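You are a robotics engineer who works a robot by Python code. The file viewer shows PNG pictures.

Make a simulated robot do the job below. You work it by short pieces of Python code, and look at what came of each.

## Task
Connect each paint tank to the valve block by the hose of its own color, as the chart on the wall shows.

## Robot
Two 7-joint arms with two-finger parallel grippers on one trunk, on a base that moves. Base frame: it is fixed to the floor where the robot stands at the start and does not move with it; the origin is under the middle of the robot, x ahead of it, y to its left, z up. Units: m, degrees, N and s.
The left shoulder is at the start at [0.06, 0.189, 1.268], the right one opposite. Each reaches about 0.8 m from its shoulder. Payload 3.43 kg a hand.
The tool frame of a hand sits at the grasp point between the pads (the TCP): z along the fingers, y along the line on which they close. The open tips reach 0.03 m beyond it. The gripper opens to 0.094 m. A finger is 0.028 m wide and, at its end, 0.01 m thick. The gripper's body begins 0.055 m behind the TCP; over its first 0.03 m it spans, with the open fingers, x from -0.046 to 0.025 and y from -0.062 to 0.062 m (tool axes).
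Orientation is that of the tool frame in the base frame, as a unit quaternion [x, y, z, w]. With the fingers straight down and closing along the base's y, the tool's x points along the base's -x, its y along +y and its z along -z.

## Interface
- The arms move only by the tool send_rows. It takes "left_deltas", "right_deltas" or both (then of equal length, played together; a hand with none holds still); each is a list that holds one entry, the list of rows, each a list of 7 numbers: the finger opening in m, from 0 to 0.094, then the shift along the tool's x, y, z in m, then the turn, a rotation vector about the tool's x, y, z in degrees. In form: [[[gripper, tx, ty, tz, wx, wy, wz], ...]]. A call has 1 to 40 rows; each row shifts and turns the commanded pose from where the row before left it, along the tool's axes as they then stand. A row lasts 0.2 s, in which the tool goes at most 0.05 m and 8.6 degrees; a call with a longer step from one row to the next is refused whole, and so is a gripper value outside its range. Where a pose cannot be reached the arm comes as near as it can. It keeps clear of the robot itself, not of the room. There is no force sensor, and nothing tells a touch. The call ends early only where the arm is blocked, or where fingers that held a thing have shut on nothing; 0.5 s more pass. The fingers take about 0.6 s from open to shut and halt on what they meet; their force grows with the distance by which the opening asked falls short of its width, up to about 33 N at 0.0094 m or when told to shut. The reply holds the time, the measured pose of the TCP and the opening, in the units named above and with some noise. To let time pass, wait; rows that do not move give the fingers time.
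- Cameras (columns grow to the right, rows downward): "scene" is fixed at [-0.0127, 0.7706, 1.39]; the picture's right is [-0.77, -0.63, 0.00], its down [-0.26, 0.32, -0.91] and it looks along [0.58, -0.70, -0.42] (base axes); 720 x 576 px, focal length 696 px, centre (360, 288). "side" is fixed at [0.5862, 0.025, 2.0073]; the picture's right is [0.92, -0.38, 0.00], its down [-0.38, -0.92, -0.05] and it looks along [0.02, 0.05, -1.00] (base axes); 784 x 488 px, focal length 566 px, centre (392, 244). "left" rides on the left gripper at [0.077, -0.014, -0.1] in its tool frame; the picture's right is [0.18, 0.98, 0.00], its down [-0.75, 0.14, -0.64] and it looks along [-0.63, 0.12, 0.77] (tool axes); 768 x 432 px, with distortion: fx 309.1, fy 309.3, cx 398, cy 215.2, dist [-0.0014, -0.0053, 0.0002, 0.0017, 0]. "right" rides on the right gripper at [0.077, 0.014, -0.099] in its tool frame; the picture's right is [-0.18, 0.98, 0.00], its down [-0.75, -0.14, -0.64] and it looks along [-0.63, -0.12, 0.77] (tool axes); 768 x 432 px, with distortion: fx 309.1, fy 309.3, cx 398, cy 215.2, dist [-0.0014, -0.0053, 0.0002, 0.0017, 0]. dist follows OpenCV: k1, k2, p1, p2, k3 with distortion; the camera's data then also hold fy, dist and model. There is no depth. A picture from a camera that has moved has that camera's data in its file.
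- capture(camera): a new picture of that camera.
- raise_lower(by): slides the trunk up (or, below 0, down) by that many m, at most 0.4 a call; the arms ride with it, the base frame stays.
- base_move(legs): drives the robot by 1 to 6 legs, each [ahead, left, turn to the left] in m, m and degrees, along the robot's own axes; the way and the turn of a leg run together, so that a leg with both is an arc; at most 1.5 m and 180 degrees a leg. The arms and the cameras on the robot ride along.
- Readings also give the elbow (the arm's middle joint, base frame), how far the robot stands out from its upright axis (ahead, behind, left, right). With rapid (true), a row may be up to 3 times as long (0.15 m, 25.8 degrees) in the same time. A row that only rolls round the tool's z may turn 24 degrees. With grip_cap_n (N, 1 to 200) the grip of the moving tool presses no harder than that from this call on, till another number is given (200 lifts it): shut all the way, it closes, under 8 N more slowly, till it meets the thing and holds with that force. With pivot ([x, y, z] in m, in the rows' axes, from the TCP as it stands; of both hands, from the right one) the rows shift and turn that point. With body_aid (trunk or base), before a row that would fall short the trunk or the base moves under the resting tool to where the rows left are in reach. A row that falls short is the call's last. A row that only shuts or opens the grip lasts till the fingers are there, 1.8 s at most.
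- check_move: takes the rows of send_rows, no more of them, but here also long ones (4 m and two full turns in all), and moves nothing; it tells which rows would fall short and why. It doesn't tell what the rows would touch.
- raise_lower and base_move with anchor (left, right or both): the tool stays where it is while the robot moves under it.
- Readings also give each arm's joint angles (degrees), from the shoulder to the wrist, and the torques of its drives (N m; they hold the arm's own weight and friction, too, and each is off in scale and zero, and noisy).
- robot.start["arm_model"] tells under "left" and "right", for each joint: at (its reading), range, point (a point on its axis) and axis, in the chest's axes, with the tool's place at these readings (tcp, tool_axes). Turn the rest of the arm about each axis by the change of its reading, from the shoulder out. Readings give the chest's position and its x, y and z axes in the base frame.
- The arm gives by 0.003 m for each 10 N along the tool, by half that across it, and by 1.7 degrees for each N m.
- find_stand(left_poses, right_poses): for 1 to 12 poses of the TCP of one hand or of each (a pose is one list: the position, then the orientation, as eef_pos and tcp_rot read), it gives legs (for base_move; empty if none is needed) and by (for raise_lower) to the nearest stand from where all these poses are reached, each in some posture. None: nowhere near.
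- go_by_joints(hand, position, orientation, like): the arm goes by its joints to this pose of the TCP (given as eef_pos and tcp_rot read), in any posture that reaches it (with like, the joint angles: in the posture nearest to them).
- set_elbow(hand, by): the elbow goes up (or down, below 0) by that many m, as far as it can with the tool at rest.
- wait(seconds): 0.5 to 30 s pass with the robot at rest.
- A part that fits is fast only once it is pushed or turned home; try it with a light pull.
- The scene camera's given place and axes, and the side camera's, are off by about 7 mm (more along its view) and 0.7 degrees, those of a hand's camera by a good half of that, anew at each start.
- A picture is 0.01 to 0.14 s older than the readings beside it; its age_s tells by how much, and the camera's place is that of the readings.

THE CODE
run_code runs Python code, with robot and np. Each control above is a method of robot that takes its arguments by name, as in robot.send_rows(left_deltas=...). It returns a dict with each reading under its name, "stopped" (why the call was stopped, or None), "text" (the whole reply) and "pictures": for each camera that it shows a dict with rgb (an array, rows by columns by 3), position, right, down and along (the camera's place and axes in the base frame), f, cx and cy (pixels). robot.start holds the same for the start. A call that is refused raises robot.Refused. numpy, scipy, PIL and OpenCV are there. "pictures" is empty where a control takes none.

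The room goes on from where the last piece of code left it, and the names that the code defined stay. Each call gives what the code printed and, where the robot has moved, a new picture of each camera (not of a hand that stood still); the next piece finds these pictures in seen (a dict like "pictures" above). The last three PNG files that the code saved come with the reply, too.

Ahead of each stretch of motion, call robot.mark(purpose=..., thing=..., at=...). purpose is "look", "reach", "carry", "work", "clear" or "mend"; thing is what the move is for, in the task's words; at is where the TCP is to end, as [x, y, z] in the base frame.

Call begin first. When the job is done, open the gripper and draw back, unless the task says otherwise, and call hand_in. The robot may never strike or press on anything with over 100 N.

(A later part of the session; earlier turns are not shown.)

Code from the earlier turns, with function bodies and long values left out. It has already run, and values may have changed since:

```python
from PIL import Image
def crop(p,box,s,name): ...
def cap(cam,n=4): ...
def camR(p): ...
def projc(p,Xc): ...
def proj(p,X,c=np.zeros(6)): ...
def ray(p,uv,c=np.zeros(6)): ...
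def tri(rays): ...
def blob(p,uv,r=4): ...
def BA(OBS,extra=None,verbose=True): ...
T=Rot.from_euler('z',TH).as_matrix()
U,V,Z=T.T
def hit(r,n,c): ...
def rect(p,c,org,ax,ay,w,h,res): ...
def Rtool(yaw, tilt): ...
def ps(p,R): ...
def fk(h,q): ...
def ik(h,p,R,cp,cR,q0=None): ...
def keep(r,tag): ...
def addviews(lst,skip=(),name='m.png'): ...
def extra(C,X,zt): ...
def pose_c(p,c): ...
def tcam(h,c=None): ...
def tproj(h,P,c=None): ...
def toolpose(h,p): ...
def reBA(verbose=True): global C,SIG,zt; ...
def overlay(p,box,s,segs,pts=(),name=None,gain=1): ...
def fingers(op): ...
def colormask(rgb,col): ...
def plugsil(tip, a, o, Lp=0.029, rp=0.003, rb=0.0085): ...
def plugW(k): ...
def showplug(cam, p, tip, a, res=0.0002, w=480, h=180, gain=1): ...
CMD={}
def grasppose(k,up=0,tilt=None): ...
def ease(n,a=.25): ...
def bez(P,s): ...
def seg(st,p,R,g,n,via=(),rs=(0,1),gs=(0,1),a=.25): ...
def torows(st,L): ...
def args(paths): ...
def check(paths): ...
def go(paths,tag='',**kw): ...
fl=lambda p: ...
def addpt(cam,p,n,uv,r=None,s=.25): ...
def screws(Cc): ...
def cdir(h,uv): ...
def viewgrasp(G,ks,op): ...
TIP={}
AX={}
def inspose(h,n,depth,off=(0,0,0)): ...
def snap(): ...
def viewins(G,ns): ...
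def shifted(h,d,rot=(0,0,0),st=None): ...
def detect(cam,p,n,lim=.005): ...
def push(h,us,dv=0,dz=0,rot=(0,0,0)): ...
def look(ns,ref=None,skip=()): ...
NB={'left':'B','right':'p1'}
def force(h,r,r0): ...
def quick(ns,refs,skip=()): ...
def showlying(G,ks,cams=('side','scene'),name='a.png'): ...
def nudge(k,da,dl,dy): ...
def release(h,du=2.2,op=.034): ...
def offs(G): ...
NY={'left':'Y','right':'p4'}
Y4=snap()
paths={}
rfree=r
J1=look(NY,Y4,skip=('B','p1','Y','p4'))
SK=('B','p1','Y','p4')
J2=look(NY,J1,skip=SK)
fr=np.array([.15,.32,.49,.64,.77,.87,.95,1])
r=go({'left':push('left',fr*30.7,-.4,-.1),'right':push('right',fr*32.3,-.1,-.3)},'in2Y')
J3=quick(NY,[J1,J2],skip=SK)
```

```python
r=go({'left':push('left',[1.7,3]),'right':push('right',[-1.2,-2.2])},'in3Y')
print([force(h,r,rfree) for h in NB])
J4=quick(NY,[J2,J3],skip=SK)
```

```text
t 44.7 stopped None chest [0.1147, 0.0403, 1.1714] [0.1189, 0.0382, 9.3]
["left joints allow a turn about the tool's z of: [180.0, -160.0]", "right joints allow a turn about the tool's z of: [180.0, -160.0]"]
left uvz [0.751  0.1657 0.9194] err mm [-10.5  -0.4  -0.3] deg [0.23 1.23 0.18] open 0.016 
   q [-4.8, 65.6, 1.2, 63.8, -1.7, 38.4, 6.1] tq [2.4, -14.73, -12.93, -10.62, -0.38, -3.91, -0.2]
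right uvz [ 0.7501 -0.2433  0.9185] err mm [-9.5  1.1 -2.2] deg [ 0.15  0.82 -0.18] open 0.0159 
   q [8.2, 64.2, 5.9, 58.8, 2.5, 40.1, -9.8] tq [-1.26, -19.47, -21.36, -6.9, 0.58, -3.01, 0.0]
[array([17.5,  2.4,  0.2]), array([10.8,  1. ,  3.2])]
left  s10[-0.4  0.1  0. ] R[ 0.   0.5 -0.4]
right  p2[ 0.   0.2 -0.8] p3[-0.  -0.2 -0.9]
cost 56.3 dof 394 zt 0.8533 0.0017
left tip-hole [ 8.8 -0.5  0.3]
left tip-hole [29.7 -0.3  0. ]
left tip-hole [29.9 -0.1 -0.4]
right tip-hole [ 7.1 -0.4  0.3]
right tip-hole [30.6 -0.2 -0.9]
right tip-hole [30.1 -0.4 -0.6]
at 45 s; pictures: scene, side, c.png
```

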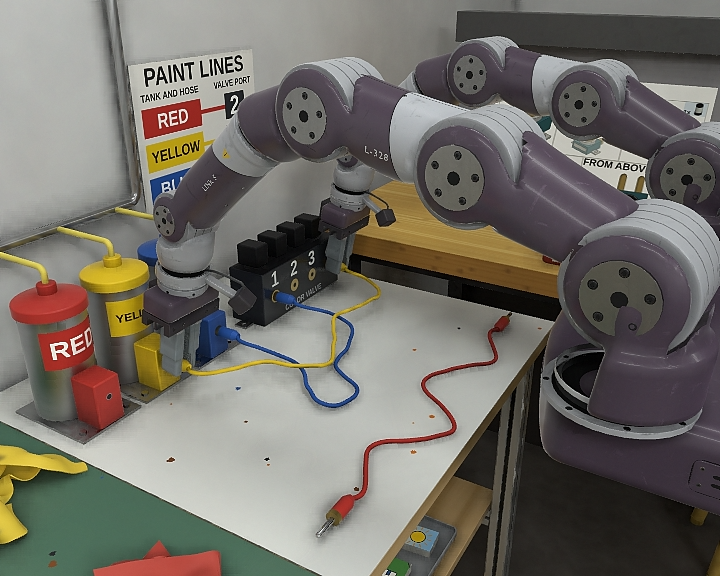

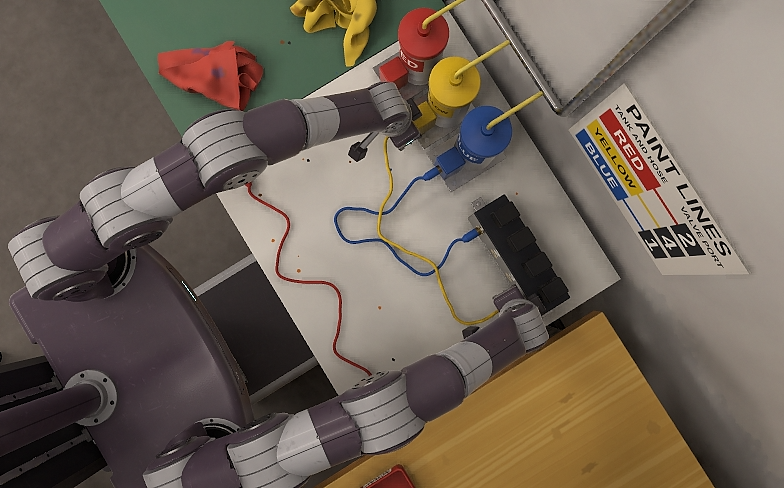

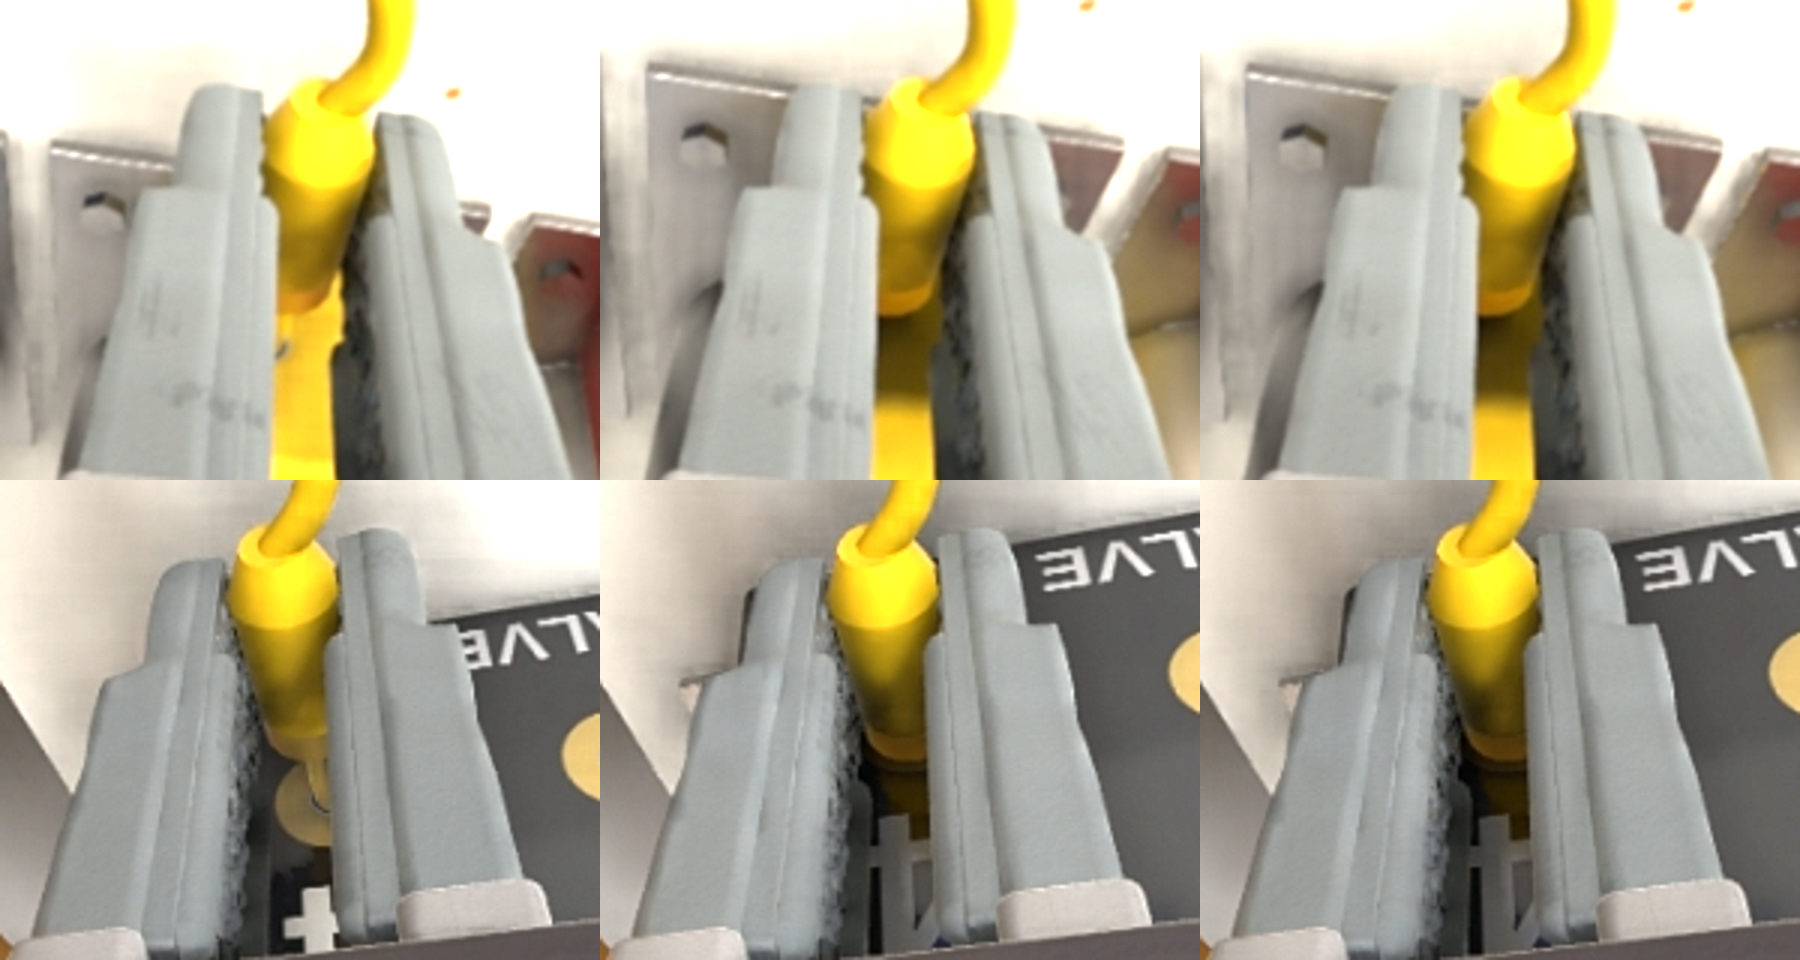

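```python
fr=np.array([.28,.56,.78,.92,1])
r=go({'left':push('left',-fr*14.5,0,-.2),'right':push('right',-fr*12.5,0,-.3)},'pullY')
print([force(h,r,rfree) for h in NB])
J5=quick(NY,[J3,J4],skip=SK)
showlying(J5,['RL','RR'])
paths={h:release(h) for h in NY}
nxt={h:seg(paths[h][-1],*grasppose(k,.03),.045,16,via=[paths[h][-1][0]+Z*.03-U*.04,grasppose(k,.085)[0]+U*.03],rs=(.05,1)) for h,k in [('left','RL'),('right','RR')]}
check({h:paths[h]+nxt[h]+[[*grasppose(k,-.002),.04]] for h,k in [('left','RL'),('right','RR')]})
```

```text
t 46.1 stopped None chest [0.1235, 0.0419, 1.1701] [0.1193, 0.0383, 9.3]
["left joints allow a turn about the tool's z of: [180.0, -160.0]", "right joints allow a turn about the tool's z of: [180.0, -160.0]"]
left uvz [0.7506 0.166  0.9188] err mm [ 3.5 -0.2 -0.7] deg [-0.08  0.1   0.04] open 0.0157 
   q [-4.8, 62.1, 2.9, 68.3, -1.7, 34.3, 6.1] tq [1.67, -11.72, -7.78, -3.54, -0.24, -0.32, -0.13]
right uvz [ 0.7498 -0.2441  0.9187] err mm [ 2.6  0.4 -1.7] deg [ 0.17 -0.34 -0.16] open 0.0159 
   q [8.4, 60.3, 8.1, 63.5, 3.2, 35.8, -10.8] tq [1.49, -16.72, -13.78, -2.79, -0.39, 1.11, 0.05]
[array([ 1. ,  2.8, -0.1]), array([-10.3,  -1.6,   9.8])]
left  s10[-0.1 -0.9  0. ] R[-0.  -1.5 -0.3]
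right  p2[0.  1.4 0. ] p3[-0.   1.2  0.1]
cost 59.1 dof 402 zt 0.8535 0.0017
left tip-hole [29.8 -0.3 -0.2]
left tip-hole [30.  -0.1 -0.6]
left tip-hole [30.  -0.1 -0.6]
right tip-hole [30.7 -0.1 -1.1]
right tip-hole [30.2 -0.4 -0.8]
right tip-hole [29.8 -0.3 -0.5]
left_deltas 22 0.0333 7.2
right_deltas 22 0.032 7.2
every row is in reach
at 46 s; pictures: scene, side, c.png, a.png
```

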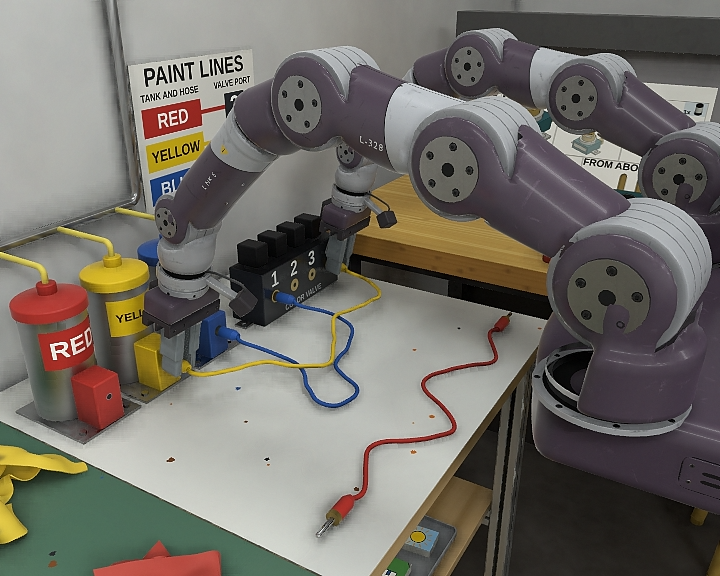

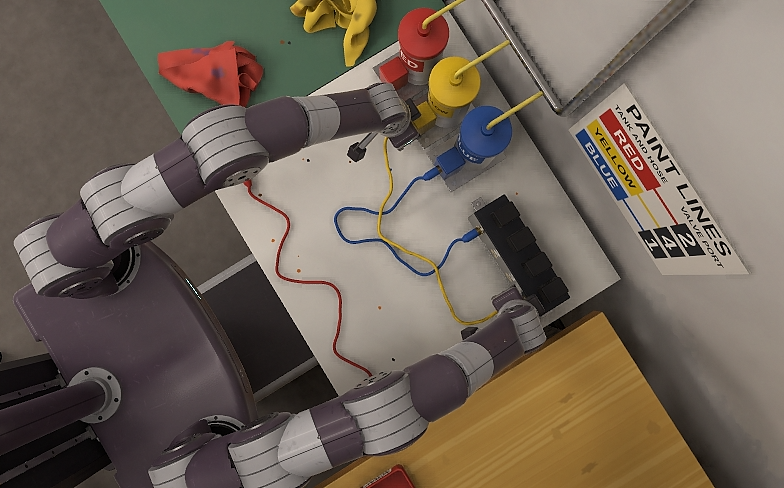

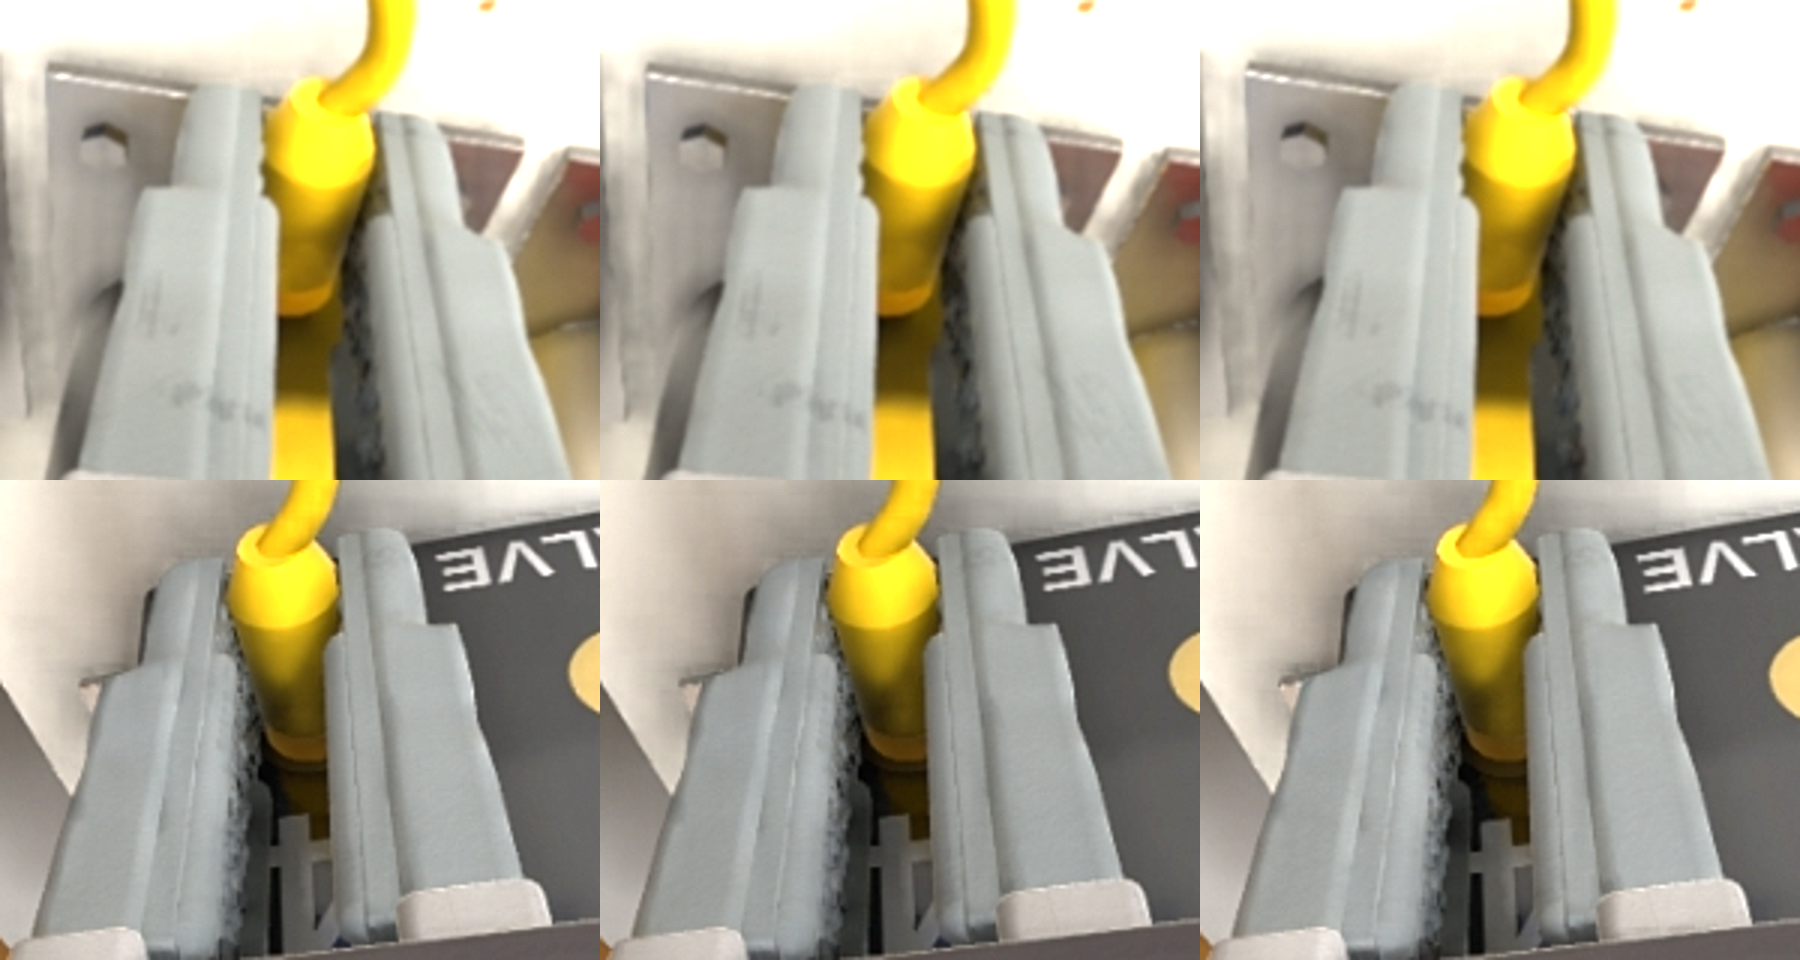

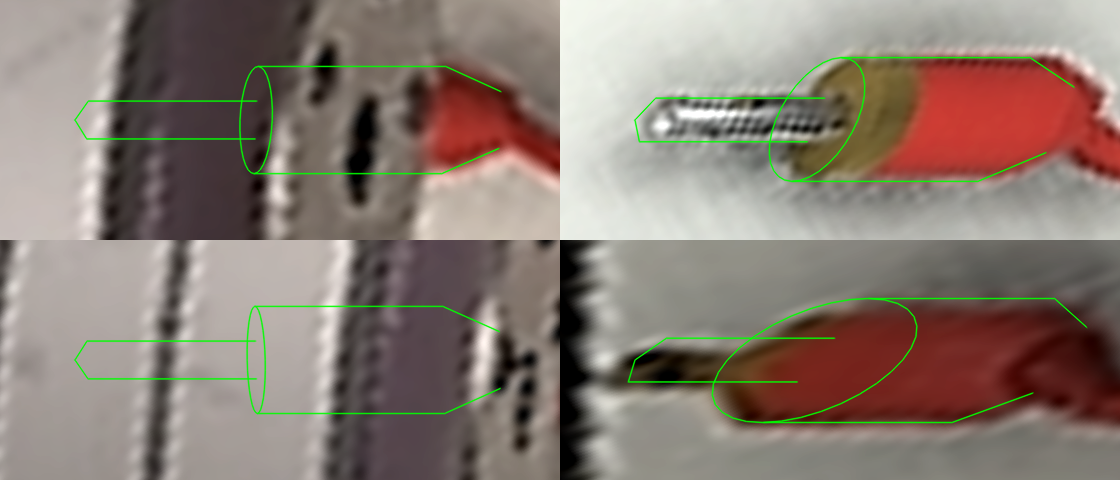

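```python
r=go({'left':push('left',[-.8,-1.3],-.2,0),'right':push('right',[1.5,2.6],.2,-.6)},'pullY2')
print([force(h,r,rfree) for h in NB])
J6=quick(NY,[J4,J5],skip=SK)
nudge('RL',-2.8,0,0); nudge('RR',-.5,1,0)
cp=np.array(r['chest position']); cR=np.array(r['chest axes']).T
for h,k in [('left','RL'),('right','RR')]:
    q=np.array([0,10,60,100,-60,15,150.]); print(ik(h,*grasppose(k),cp,cR,q))
```

```text
t 46.6 stopped None chest [0.1232, 0.0422, 1.1701] [0.119, 0.0383, 9.2]
["left joints allow a turn about the tool's z of: [180.0, -160.0]", "right joints allow a turn about the tool's z of: [180.0, -160.0]"]
left uvz [0.7496 0.1668 0.9179] err mm [ 3.8  0.8 -1.6] deg [ 0.02 -0.14  0.05] open 0.0157 
   q [-4.8, 61.8, 3.2, 68.6, -2.0, 33.7, 6.5] tq [-2.66, -11.32, -6.55, -1.64, 0.36, 0.87, -0.27]
right uvz [ 0.7495 -0.2439  0.9189] err mm [-0.2  0.3 -0.9] deg [ 0.08 -0.1  -0.29] open 0.0159 
   q [8.4, 60.5, 8.0, 63.2, 2.9, 36.2, -10.3] tq [-1.21, -15.87, -15.4, -4.12, 0.19, -0.41, -0.04]
[array([-5.9, -3.5,  2. ]), array([-0.9,  1.8,  4.2])]
left  s10[0.3 0.4 0. ] R[0.  0.3 0.2]
right  p2[0.  0.5 0.5] p3[-0.   0.3  0.5]
cost 59.9 dof 410 zt 0.8535 0.0017
left tip-hole [30.  -0.1 -0.7]
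left tip-hole [30.  -0.  -0.7]
left tip-hole [29.9  0.  -0.3]
right tip-hole [30.1 -0.4 -0.8]
right tip-hole [29.7 -0.3 -0.5]
right tip-hole [28.6 -0.6 -0.1]
(array([ -0.0055,   0.3509,  71.3638,  98.2918, -51.3014,  15.4092, 140.3357]), np.float64(0.001466579272320654))
(array([  6.8349,   1.7182,  70.0895,  97.6965, -54.0636,  14.7755, 136.1018]), np.float64(0.0011870130666788558))
at 47 s; pictures: scene, side, c.png
```

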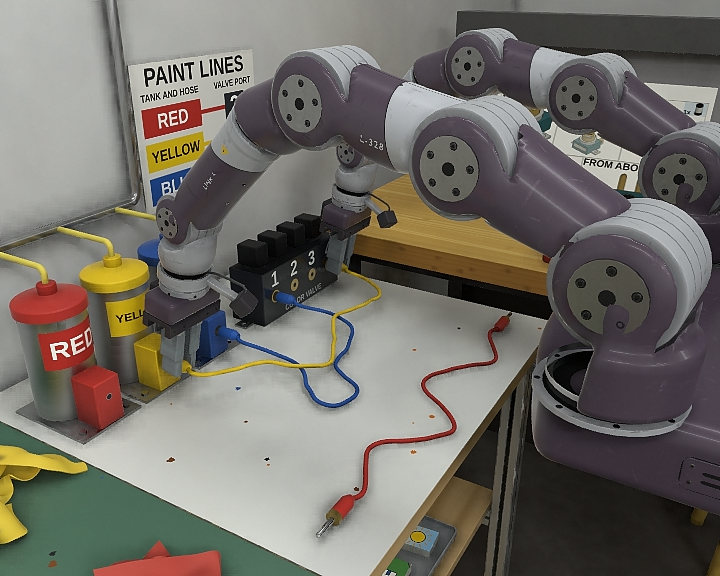

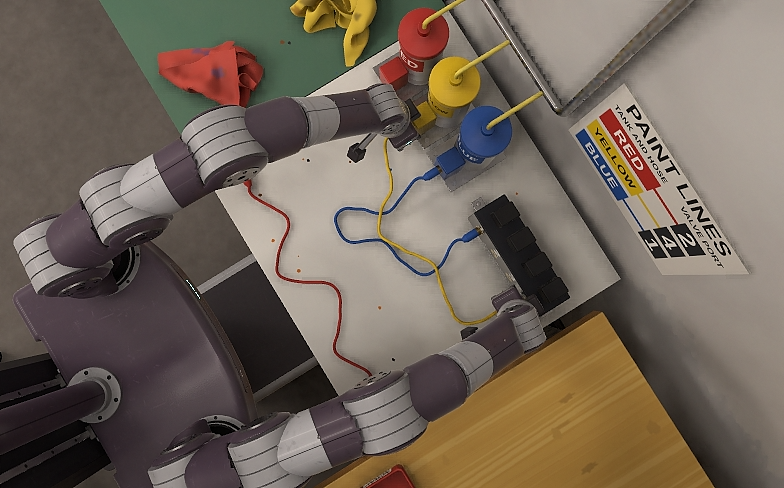

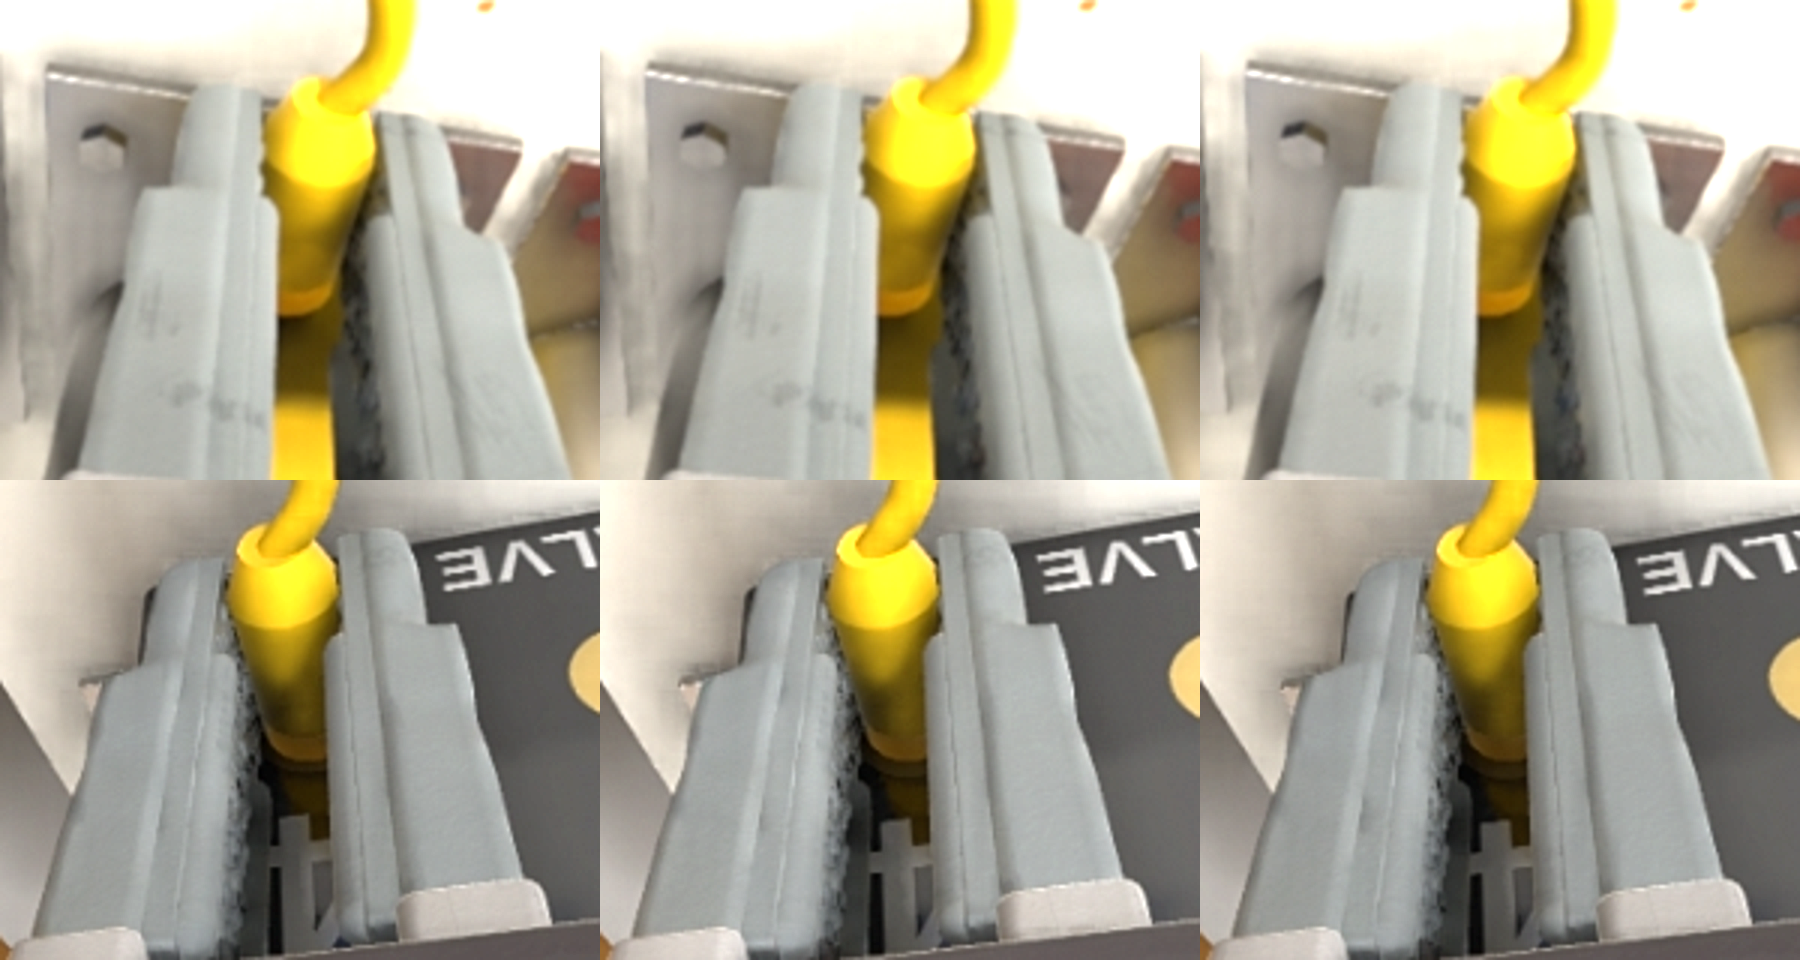

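```python
fr=np.array([.35,.65,.87,1])
r=go({'left':push('left',fr*6.5,.2,0),'right':push('right',fr*10.7,0,0)},'in4Y')
print([force(h,r,rfree) for h in NB])
J7=quick(NY,[J4,J6],skip=SK)
```

```text
t 47.9 stopped None chest [0.1164, 0.0414, 1.1716] [0.1187, 0.0382, 9.2]
["left joints allow a turn about the tool's z of: [180.0, -160.0]", "right joints allow a turn about the tool's z of: [180.0, -160.0]"]
left uvz [0.7498 0.1667 0.9182] err mm [-2.5  0.6 -1.3] deg [0.15 0.19 0.18] open 0.0157 
   q [-4.8, 64.2, 2.1, 65.5, -1.8, 36.3, 6.2] tq [-0.38, -13.61, -9.82, -5.28, 0.02, -0.69, -0.21]
right uvz [ 0.7511 -0.244   0.9187] err mm [-9.4  0.3 -1.1] deg [ 0.04  0.94 -0.19] open 0.0159 
   q [8.2, 63.9, 6.1, 59.0, 2.3, 40.2, -9.6] tq [-2.32, -19.61, -23.88, -8.87, 1.07, -5.38, -0.05]
[array([ 1.1, -0.5,  4.2]), array([23.5,  1.6, -3.2])]
left  s10[-0.7 -1.6  0. ] R[-0.  -1.  -0.5]
right  p2[-0.   0.6  0.6] p3[-0.   0.7  0.6]
cost 62.5 dof 418 zt 0.8537 0.0017
left tip-hole [30.  -0.1 -0.8]
left tip-hole [30.  -0.  -0.5]
left tip-hole [29.7 -0.3 -0.4]
right tip-hole [30.2 -0.4 -0.9]
right tip-hole [28.7 -0.5 -0.2]
right tip-hole [30.3 -0.3 -0.9]
at 48 s; pictures: scene, side, c.png
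```

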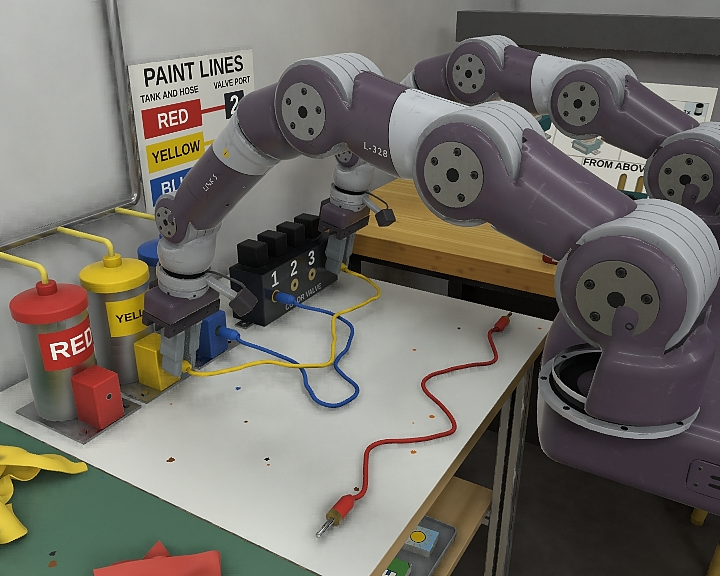

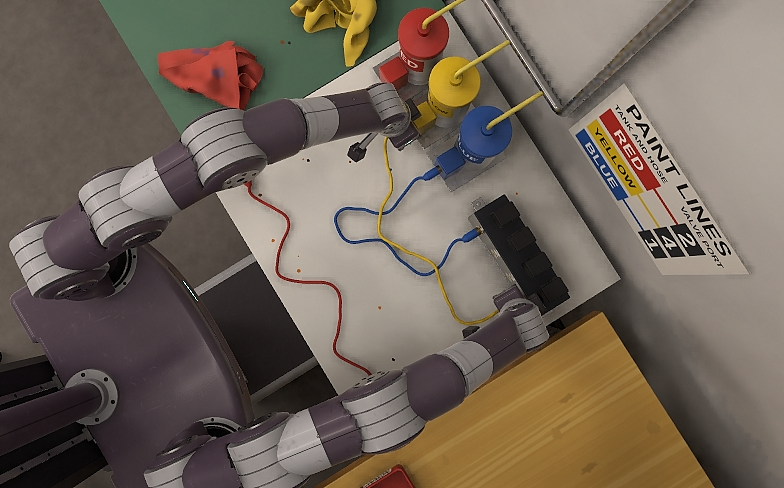

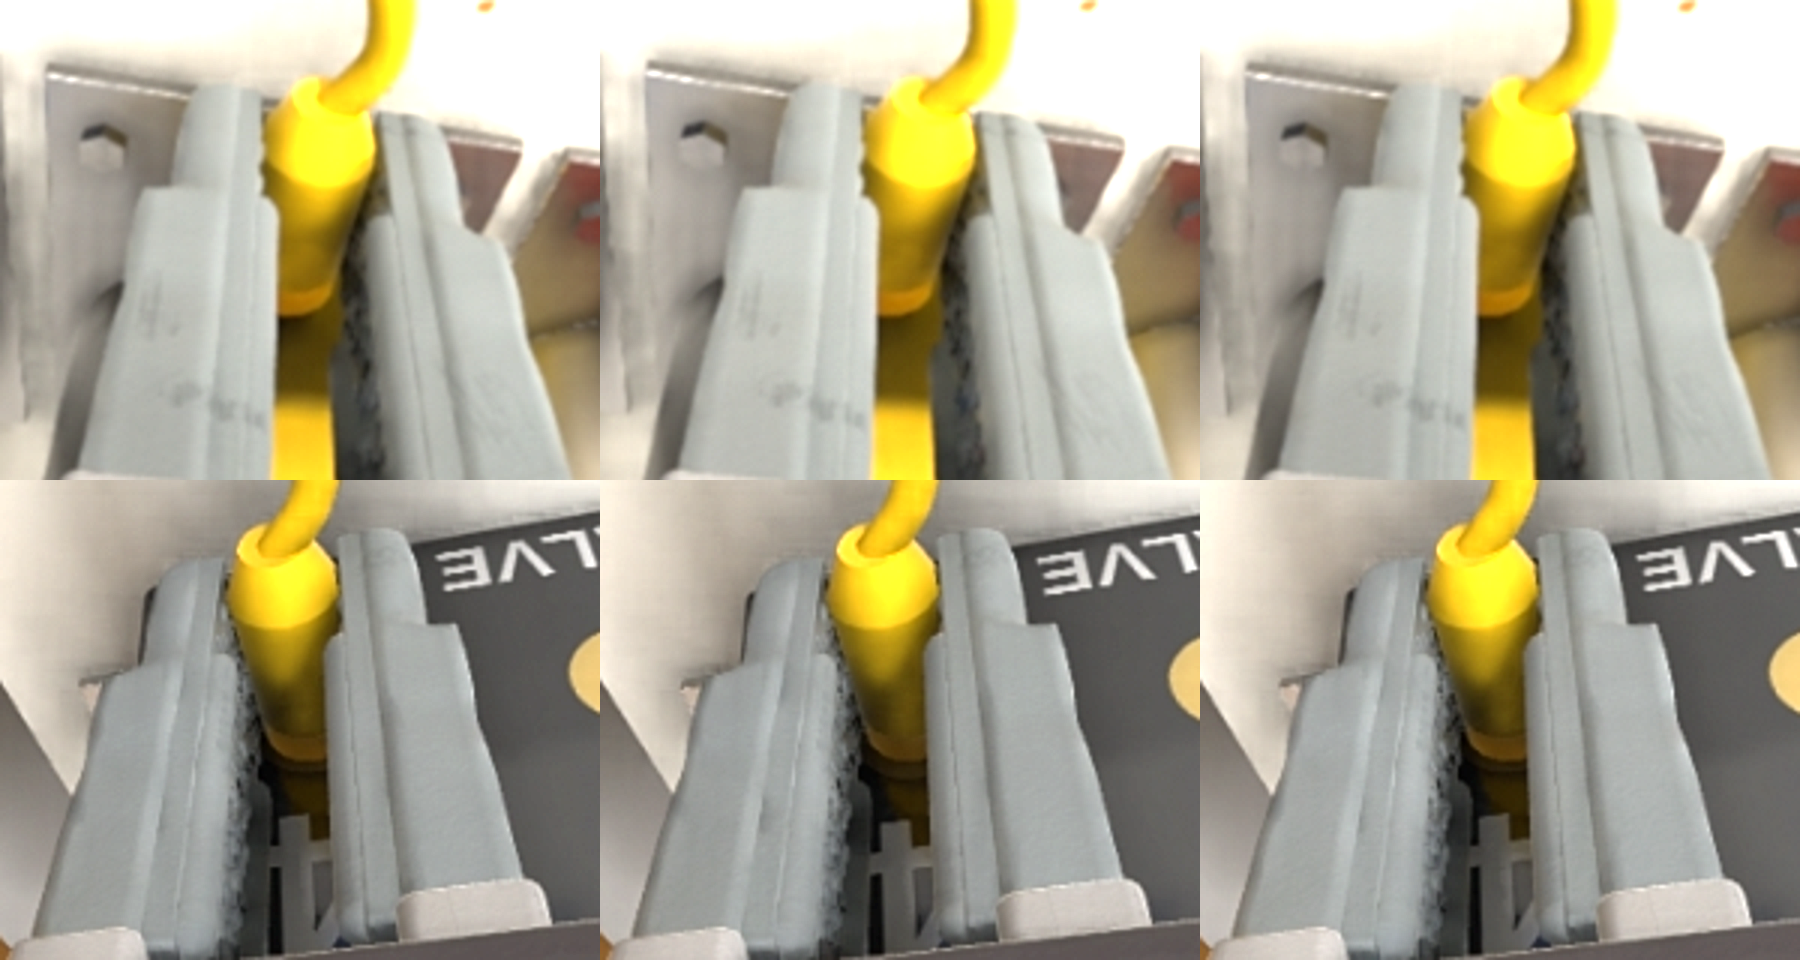

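```python
paths={h:push(h,[du*.45,du*.8])+release(h,du) for h,du in [('left',-4.2),('right',-8.2)]}
for h in paths: paths[h][2][2]=0; paths[h].insert(3,[paths[h][2][0],paths[h][2][1],.024]); del paths[h][5]
nxt={h:seg(paths[h][-1],*grasppose(k,.03),.045,16,via=[paths[h][-1][0]+Z*.03-U*.04,grasppose(k,.085)[0]+U*.03],rs=(.05,1)) for h,k in [('left','RL'),('right','RR')]}
print([x[2] for x in paths['left']])
check({h:paths[h]+nxt[h] for h in paths})
robot.mark(purpose='clear',thing='yellow hose',at=fl(paths['left'][-1][0]))
r=go(paths,'relY')
assert r['stopped'] is None and r['left_opening']>.03 and r['right_opening']>.03
RY=snap()
robot.mark(purpose='reach',thing='red hose',at=fl(grasppose('RL')[0]))
r=go(nxt,'preR')
R1=snap(); addviews([(h,G[h]) for G in(RY,R1) for h in('left','right')],skip=SK,name=None); reBA(False)
offs(R1)
showlying(R1,['RL','RR'],('side','scene','hand'))
Image.fromarray(np.hstack([overlay(RY[h],(290,60,510,280),3.5,[],gain=1.4) for h in('left','right')])).save('b.png')
```

```text
[0.0, 0.0, 0, 0.024, 0.034, 0.034, 0.034]
left_deltas 23 0.033 7.2
right_deltas 23 0.0316 7.2
every row is in reach
t 50.1 stopped None chest [0.1205, 0.0419, 1.1707] [0.119, 0.0383, 9.3]
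["left joints allow a turn about the tool's z of: [180.0, -160.0]", "right joints allow a turn about the tool's z of: [180.0, -160.0]"]
left uvz [0.7425 0.1667 0.9383] err mm [-0.9  0.6 -2.7] deg [0.04 0.09 0.05] open 0.0337 
   q [-5.0, 59.1, 3.1, 70.2, -1.8, 35.5, 6.4] tq [-0.4, -11.76, -8.24, -3.73, 0.07, -0.09, -0.16]
right uvz [ 0.7456 -0.2452  0.9408] err mm [-2.1 -0.9 -0.5] deg [-0.04 -0.09 -0.19] open 0.0339 
   q [8.5, 57.9, 7.7, 64.3, 2.7, 38.1, -10.4] tq [-0.29, -14.53, -14.08, -3.77, 0.0, -0.24, 0.04]
t 53.8 stopped None chest [0.1195, 0.0431, 1.1685] [0.119, 0.0383, 9.3]
["left joints allow a turn about the tool's z of: [360.0, -50.0]", "right joints allow a turn about the tool's z of: [60.0, -360.0]"]
left uvz [0.4318 0.2545 0.9127] err mm [ 0.6  1.6 -1.6] deg [0.07 0.15 0.1 ] open 0.0459 
   q [0.2, 4.7, 56.1, 109.5, -51.3, 15.6, 140.1] tq [-0.5, -5.17, -5.97, -0.88, 0.02, 0.15, -0.18]
right uvz [ 0.4323 -0.2378  0.9144] err mm [-2.7  2.   0.1] deg [-0.13  0.09 -0.01] open 0.0456 
   q [6.5, 0.0, 62.1, 105.2, -47.3, 16.4, 129.6] tq [-0.61, -6.07, -10.07, -1.6, 0.01, 0.2, 0.03]
left  s10[0.8 0.4 0. ] R[-0.  -0.4  0.4]
right  p2[-0.  -0.8  0.9] p3[ 0.  -0.7  0.8]
left  g1[0.9 0.9 0. ]
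right  s2[-0.2  0.4  0. ]
cost 64.6 dof 430 zt 0.8537 0.0017
left tool-cmd [ 1.5  1.9 -2.1] [ 0.15  0.1  -0.07]
right tool-cmd [-1.5  2.4  0.3] [-0.17 -0.1  -0.03]
at 54 s; pictures: scene, right, left, side, a.png, b.png
```

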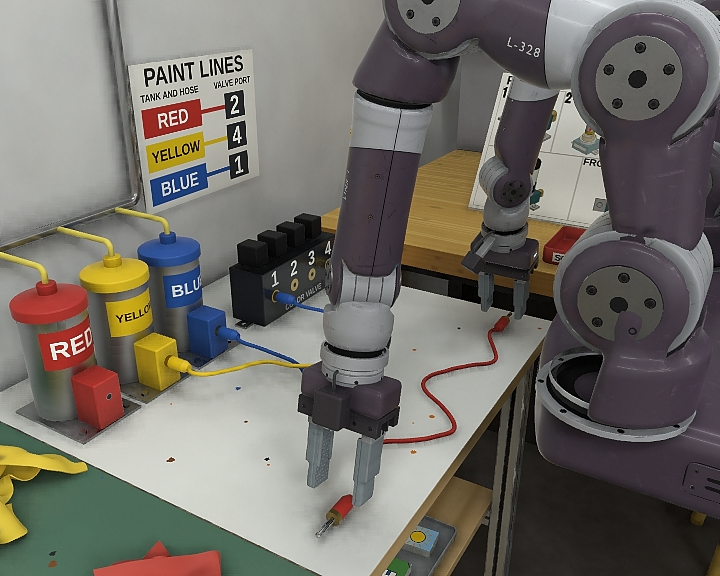

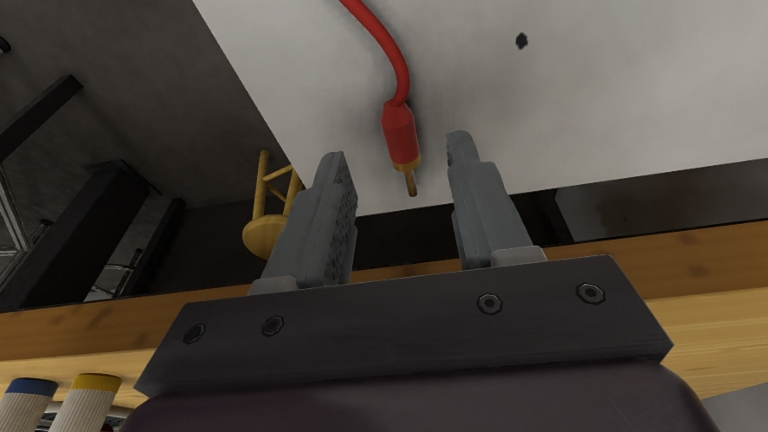

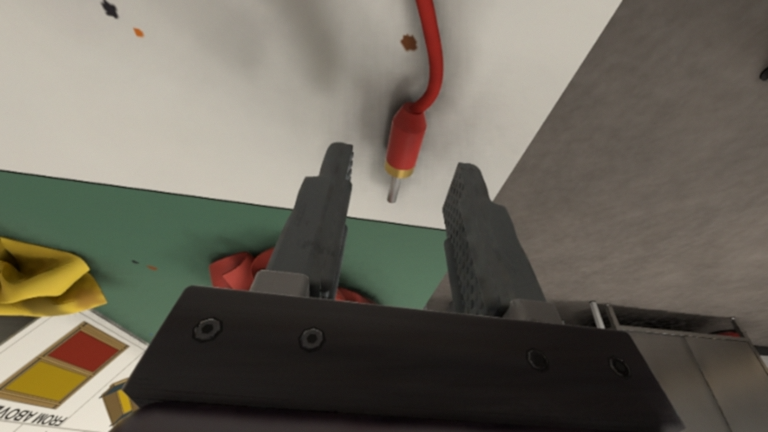

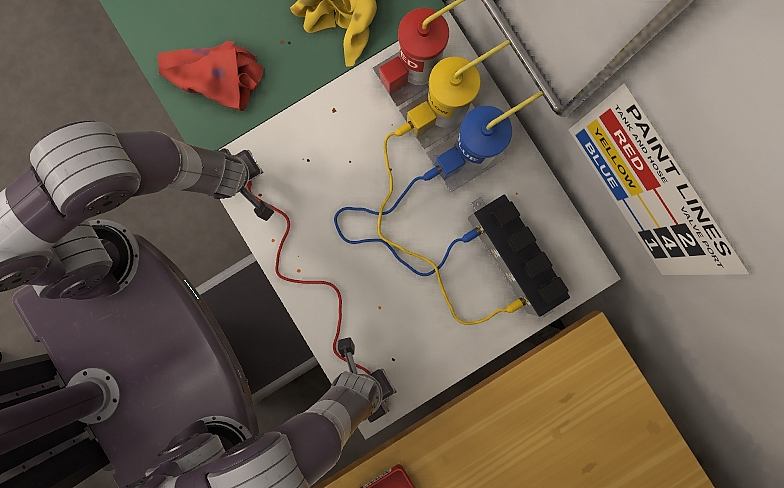

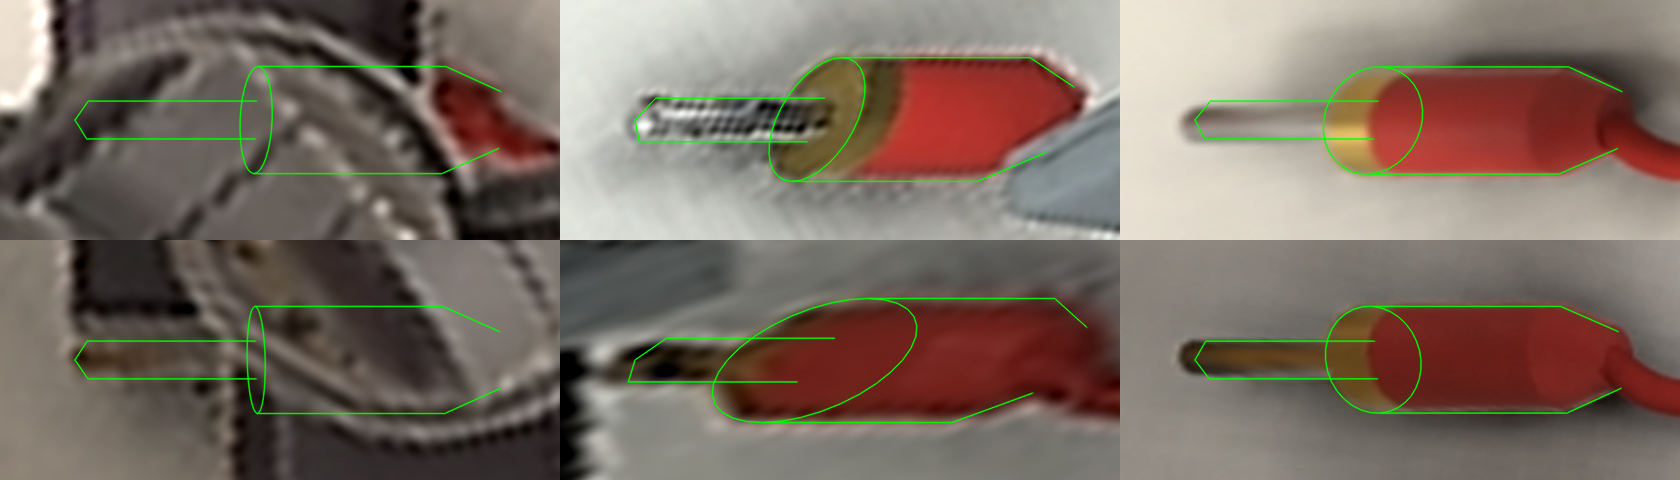

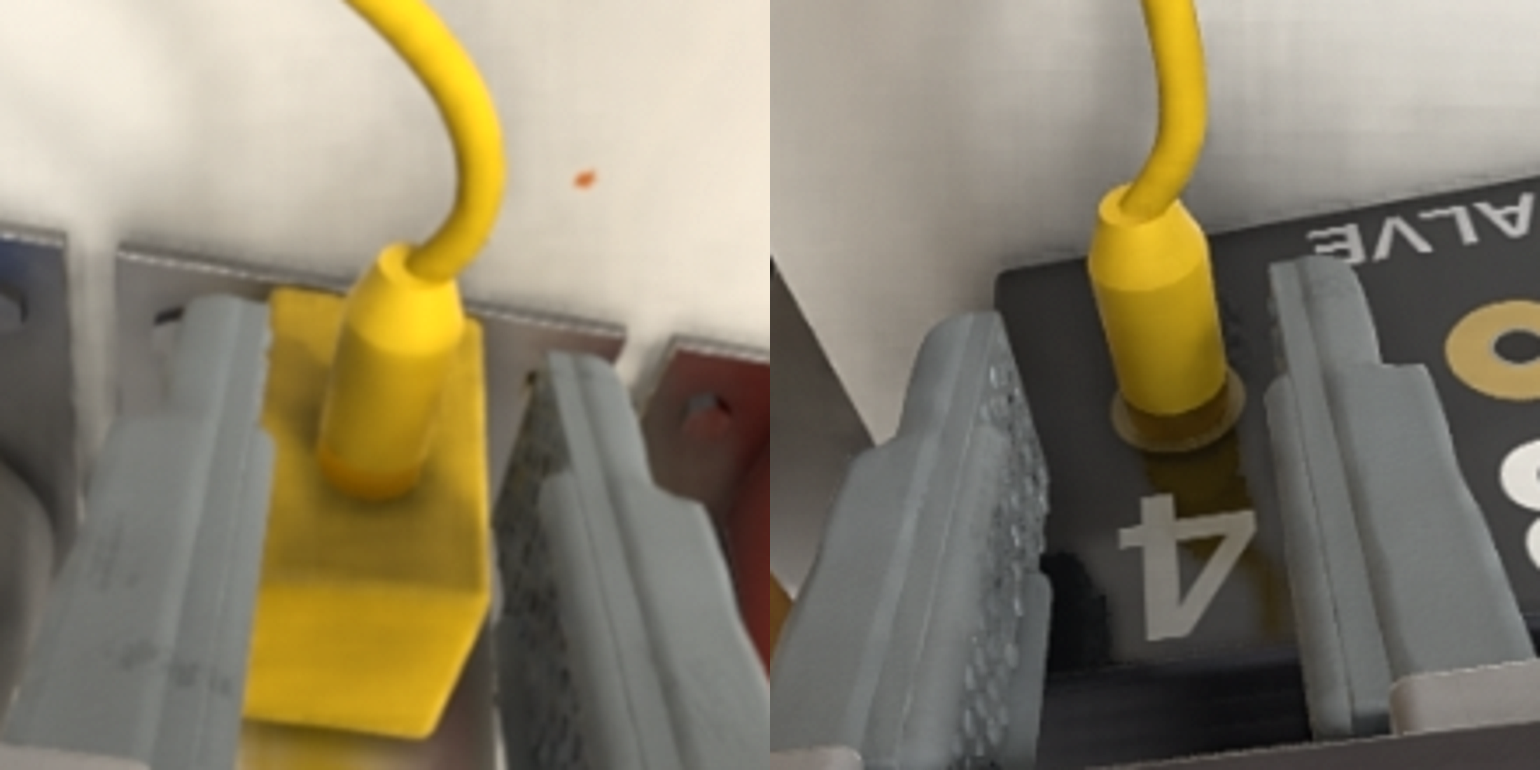

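```python
CMD['left'][0]=CMD['left'][0]+T@[.0013,.0018,-.002]; CMD['right'][0]=CMD['right'][0]+T@[-.0017,.0023,.0002]
nudge('RL',0,.5,0); nudge('RR',0,-.2,-.2)
KR={'left':'RL','right':'RR'}
paths={h:seg(CMD[h],*grasppose(k,-.0008),.036,4,a=.4) for h,k in KR.items()}
r=go(paths,'downR'); assert r['stopped'] is None
R2=snap(); addviews([(h,R2[h]) for h in KR],skip=SK,name=None)
def addspots(Gs):
    for G in Gs:
        for n in ('s7','s11'):
            d=detect('left',G['left'],n)
            if d and not d[1] and np.linalg.norm(d[3])<.003: addpt('left',G['left'],n,d[0],None,.3)
addspots([R1,R2]); reBA(False); offs(R2)
paths={}
for h,k in KR.items():
    e=(2*toolpose(h,R2[h])[0]+np.array(r[h+'_eef_pos']))/3-CMD[h][0]; assert np.abs(e).max()<.003
    CMD[h][0]=CMD[h][0]+e*.8
    p,R=grasppose(k,-.0018 if h=='left' else -.0013); paths[h]=[[p,R,g] for g in(.028,.021,.014,0)]
r=go(paths,'closeR')
R3=snap(); addviews([(h,R3[h]) for h in KR],skip=SK,name=None); addspots([R3]); reBA(False)
viewgrasp(R3,['RL','RR'],.016)
Image.fromarray(np.hstack([overlay(G[h],(365,120,435,260),6,[],gain=1.5) for h in('left','right') for G in(Y4,R3)])).save('c.png')
TIPY={h:TIP[h].copy() for h in TIP}
for h,k in KR.items():
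    o,R=toolpose(h,R3[h]); tip,a=plugW(k); o3,R3_=toolpose(h,Y4[h]); print(h,R.T@(tip-o),R.T@a,'yel',TIPY[h],AX[h],'z',o[2],o3[2])
```

```text
t 54.9 stopped None chest [0.1197, 0.043, 1.1685] [0.1191, 0.0383, 9.3]
["left joints allow a turn about the tool's z of: [360.0, -50.0]", "right joints allow a turn about the tool's z of: [60.0, -360.0]"]
left uvz [0.4306 0.2523 0.8833] err mm [-0.1 -0.6 -0.3] deg [0.15 0.23 0.02] open 0.0377 
   q [-0.4, 5.1, 65.4, 101.5, -56.0, 14.7, 145.5] tq [-0.21, -5.85, -5.9, -0.72, -0.04, 0.12, -0.09]
right uvz [ 0.4342 -0.2414  0.8825] err mm [-0.8 -1.7 -1.1] deg [-0.19  0.32  0.  ] open 0.0378 
   q [7.1, 2.3, 70.0, 96.8, -51.8, 15.3, 133.7] tq [-0.58, -7.12, -9.53, -1.76, -0.16, 0.09, 0.04]
left  g1[-0.7 -0.7  0. ] s11[-0.6  0.3  0. ]
right  s2[ 0.1 -0.3  0. ]
left s7 [410.0166  43.186 ] [ 2.1 -0.4]
left s7 [402.5904  85.131 ] [-0.9  1. ]
cost 66.7 dof 440 zt 0.8535 0.0017
left tool-cmd [ 0.9 -0.3 -0.6] [ 0.07  0.23 -0.03]
right tool-cmd [ 0.5 -0.6 -0.1] [-0.17  0.19  0.1 ]
t 57.0 stopped None chest [0.1194, 0.043, 1.1686] [0.1191, 0.0383, 9.3]
["left joints allow a turn about the tool's z of: [360.0, -50.0]", "right joints allow a turn about the tool's z of: [60.0, -360.0]"]
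left uvz [0.4296 0.2518 0.8821] err mm [-1.1 -1.1 -0.3] deg [0.14 0.07 0.01] open 0.0157 
   q [-0.3, 4.3, 66.5, 101.2, -56.4, 14.6, 146.0] tq [-0.92, -5.55, -5.61, -0.92, -0.03, 0.14, -0.09]
right uvz [ 0.4353 -0.2404  0.8825] err mm [ 0.3 -0.7 -0.4] deg [ 0.11 -0.04 -0.12] open 0.0161 
   q [7.0, 2.1, 70.3, 96.6, -51.8, 15.1, 133.9] tq [-0.42, -6.05, -8.2, -1.18, 0.04, 0.11, 0.02]
left  g1[0.2 2.7 0. ] s11[-0.9  0.7  0. ]
right  s2[-0.3  0.2  0. ]
left s7 [399.9883  84.6766] [3.4 2.3]
cost 68.6 dof 448 zt 0.8534 0.0017
left [-0.4  0.  -0.2] [0.09 0.06 0.07]
right [1.  0.5 0. ] [ 0.03  0.   -0.12]
left [-0.0482 -0.0005  0.0314] [-0.9778 -0.0012  0.2094] yel [-0.0482  0.0007  0.0308] [-0.9781  0.      0.2079] z 0.8822485904760944 0.8821765838156412
right [-0.0487 -0.0009  0.0322] [-0.9782  0.0022  0.2074] yel [-0.0486 -0.0011  0.0321] [-0.9781  0.      0.2079] z 0.8829626615297085 0.8835228812986344
at 57 s; pictures: scene, right, left, side, a.png, b.png, c.png
```

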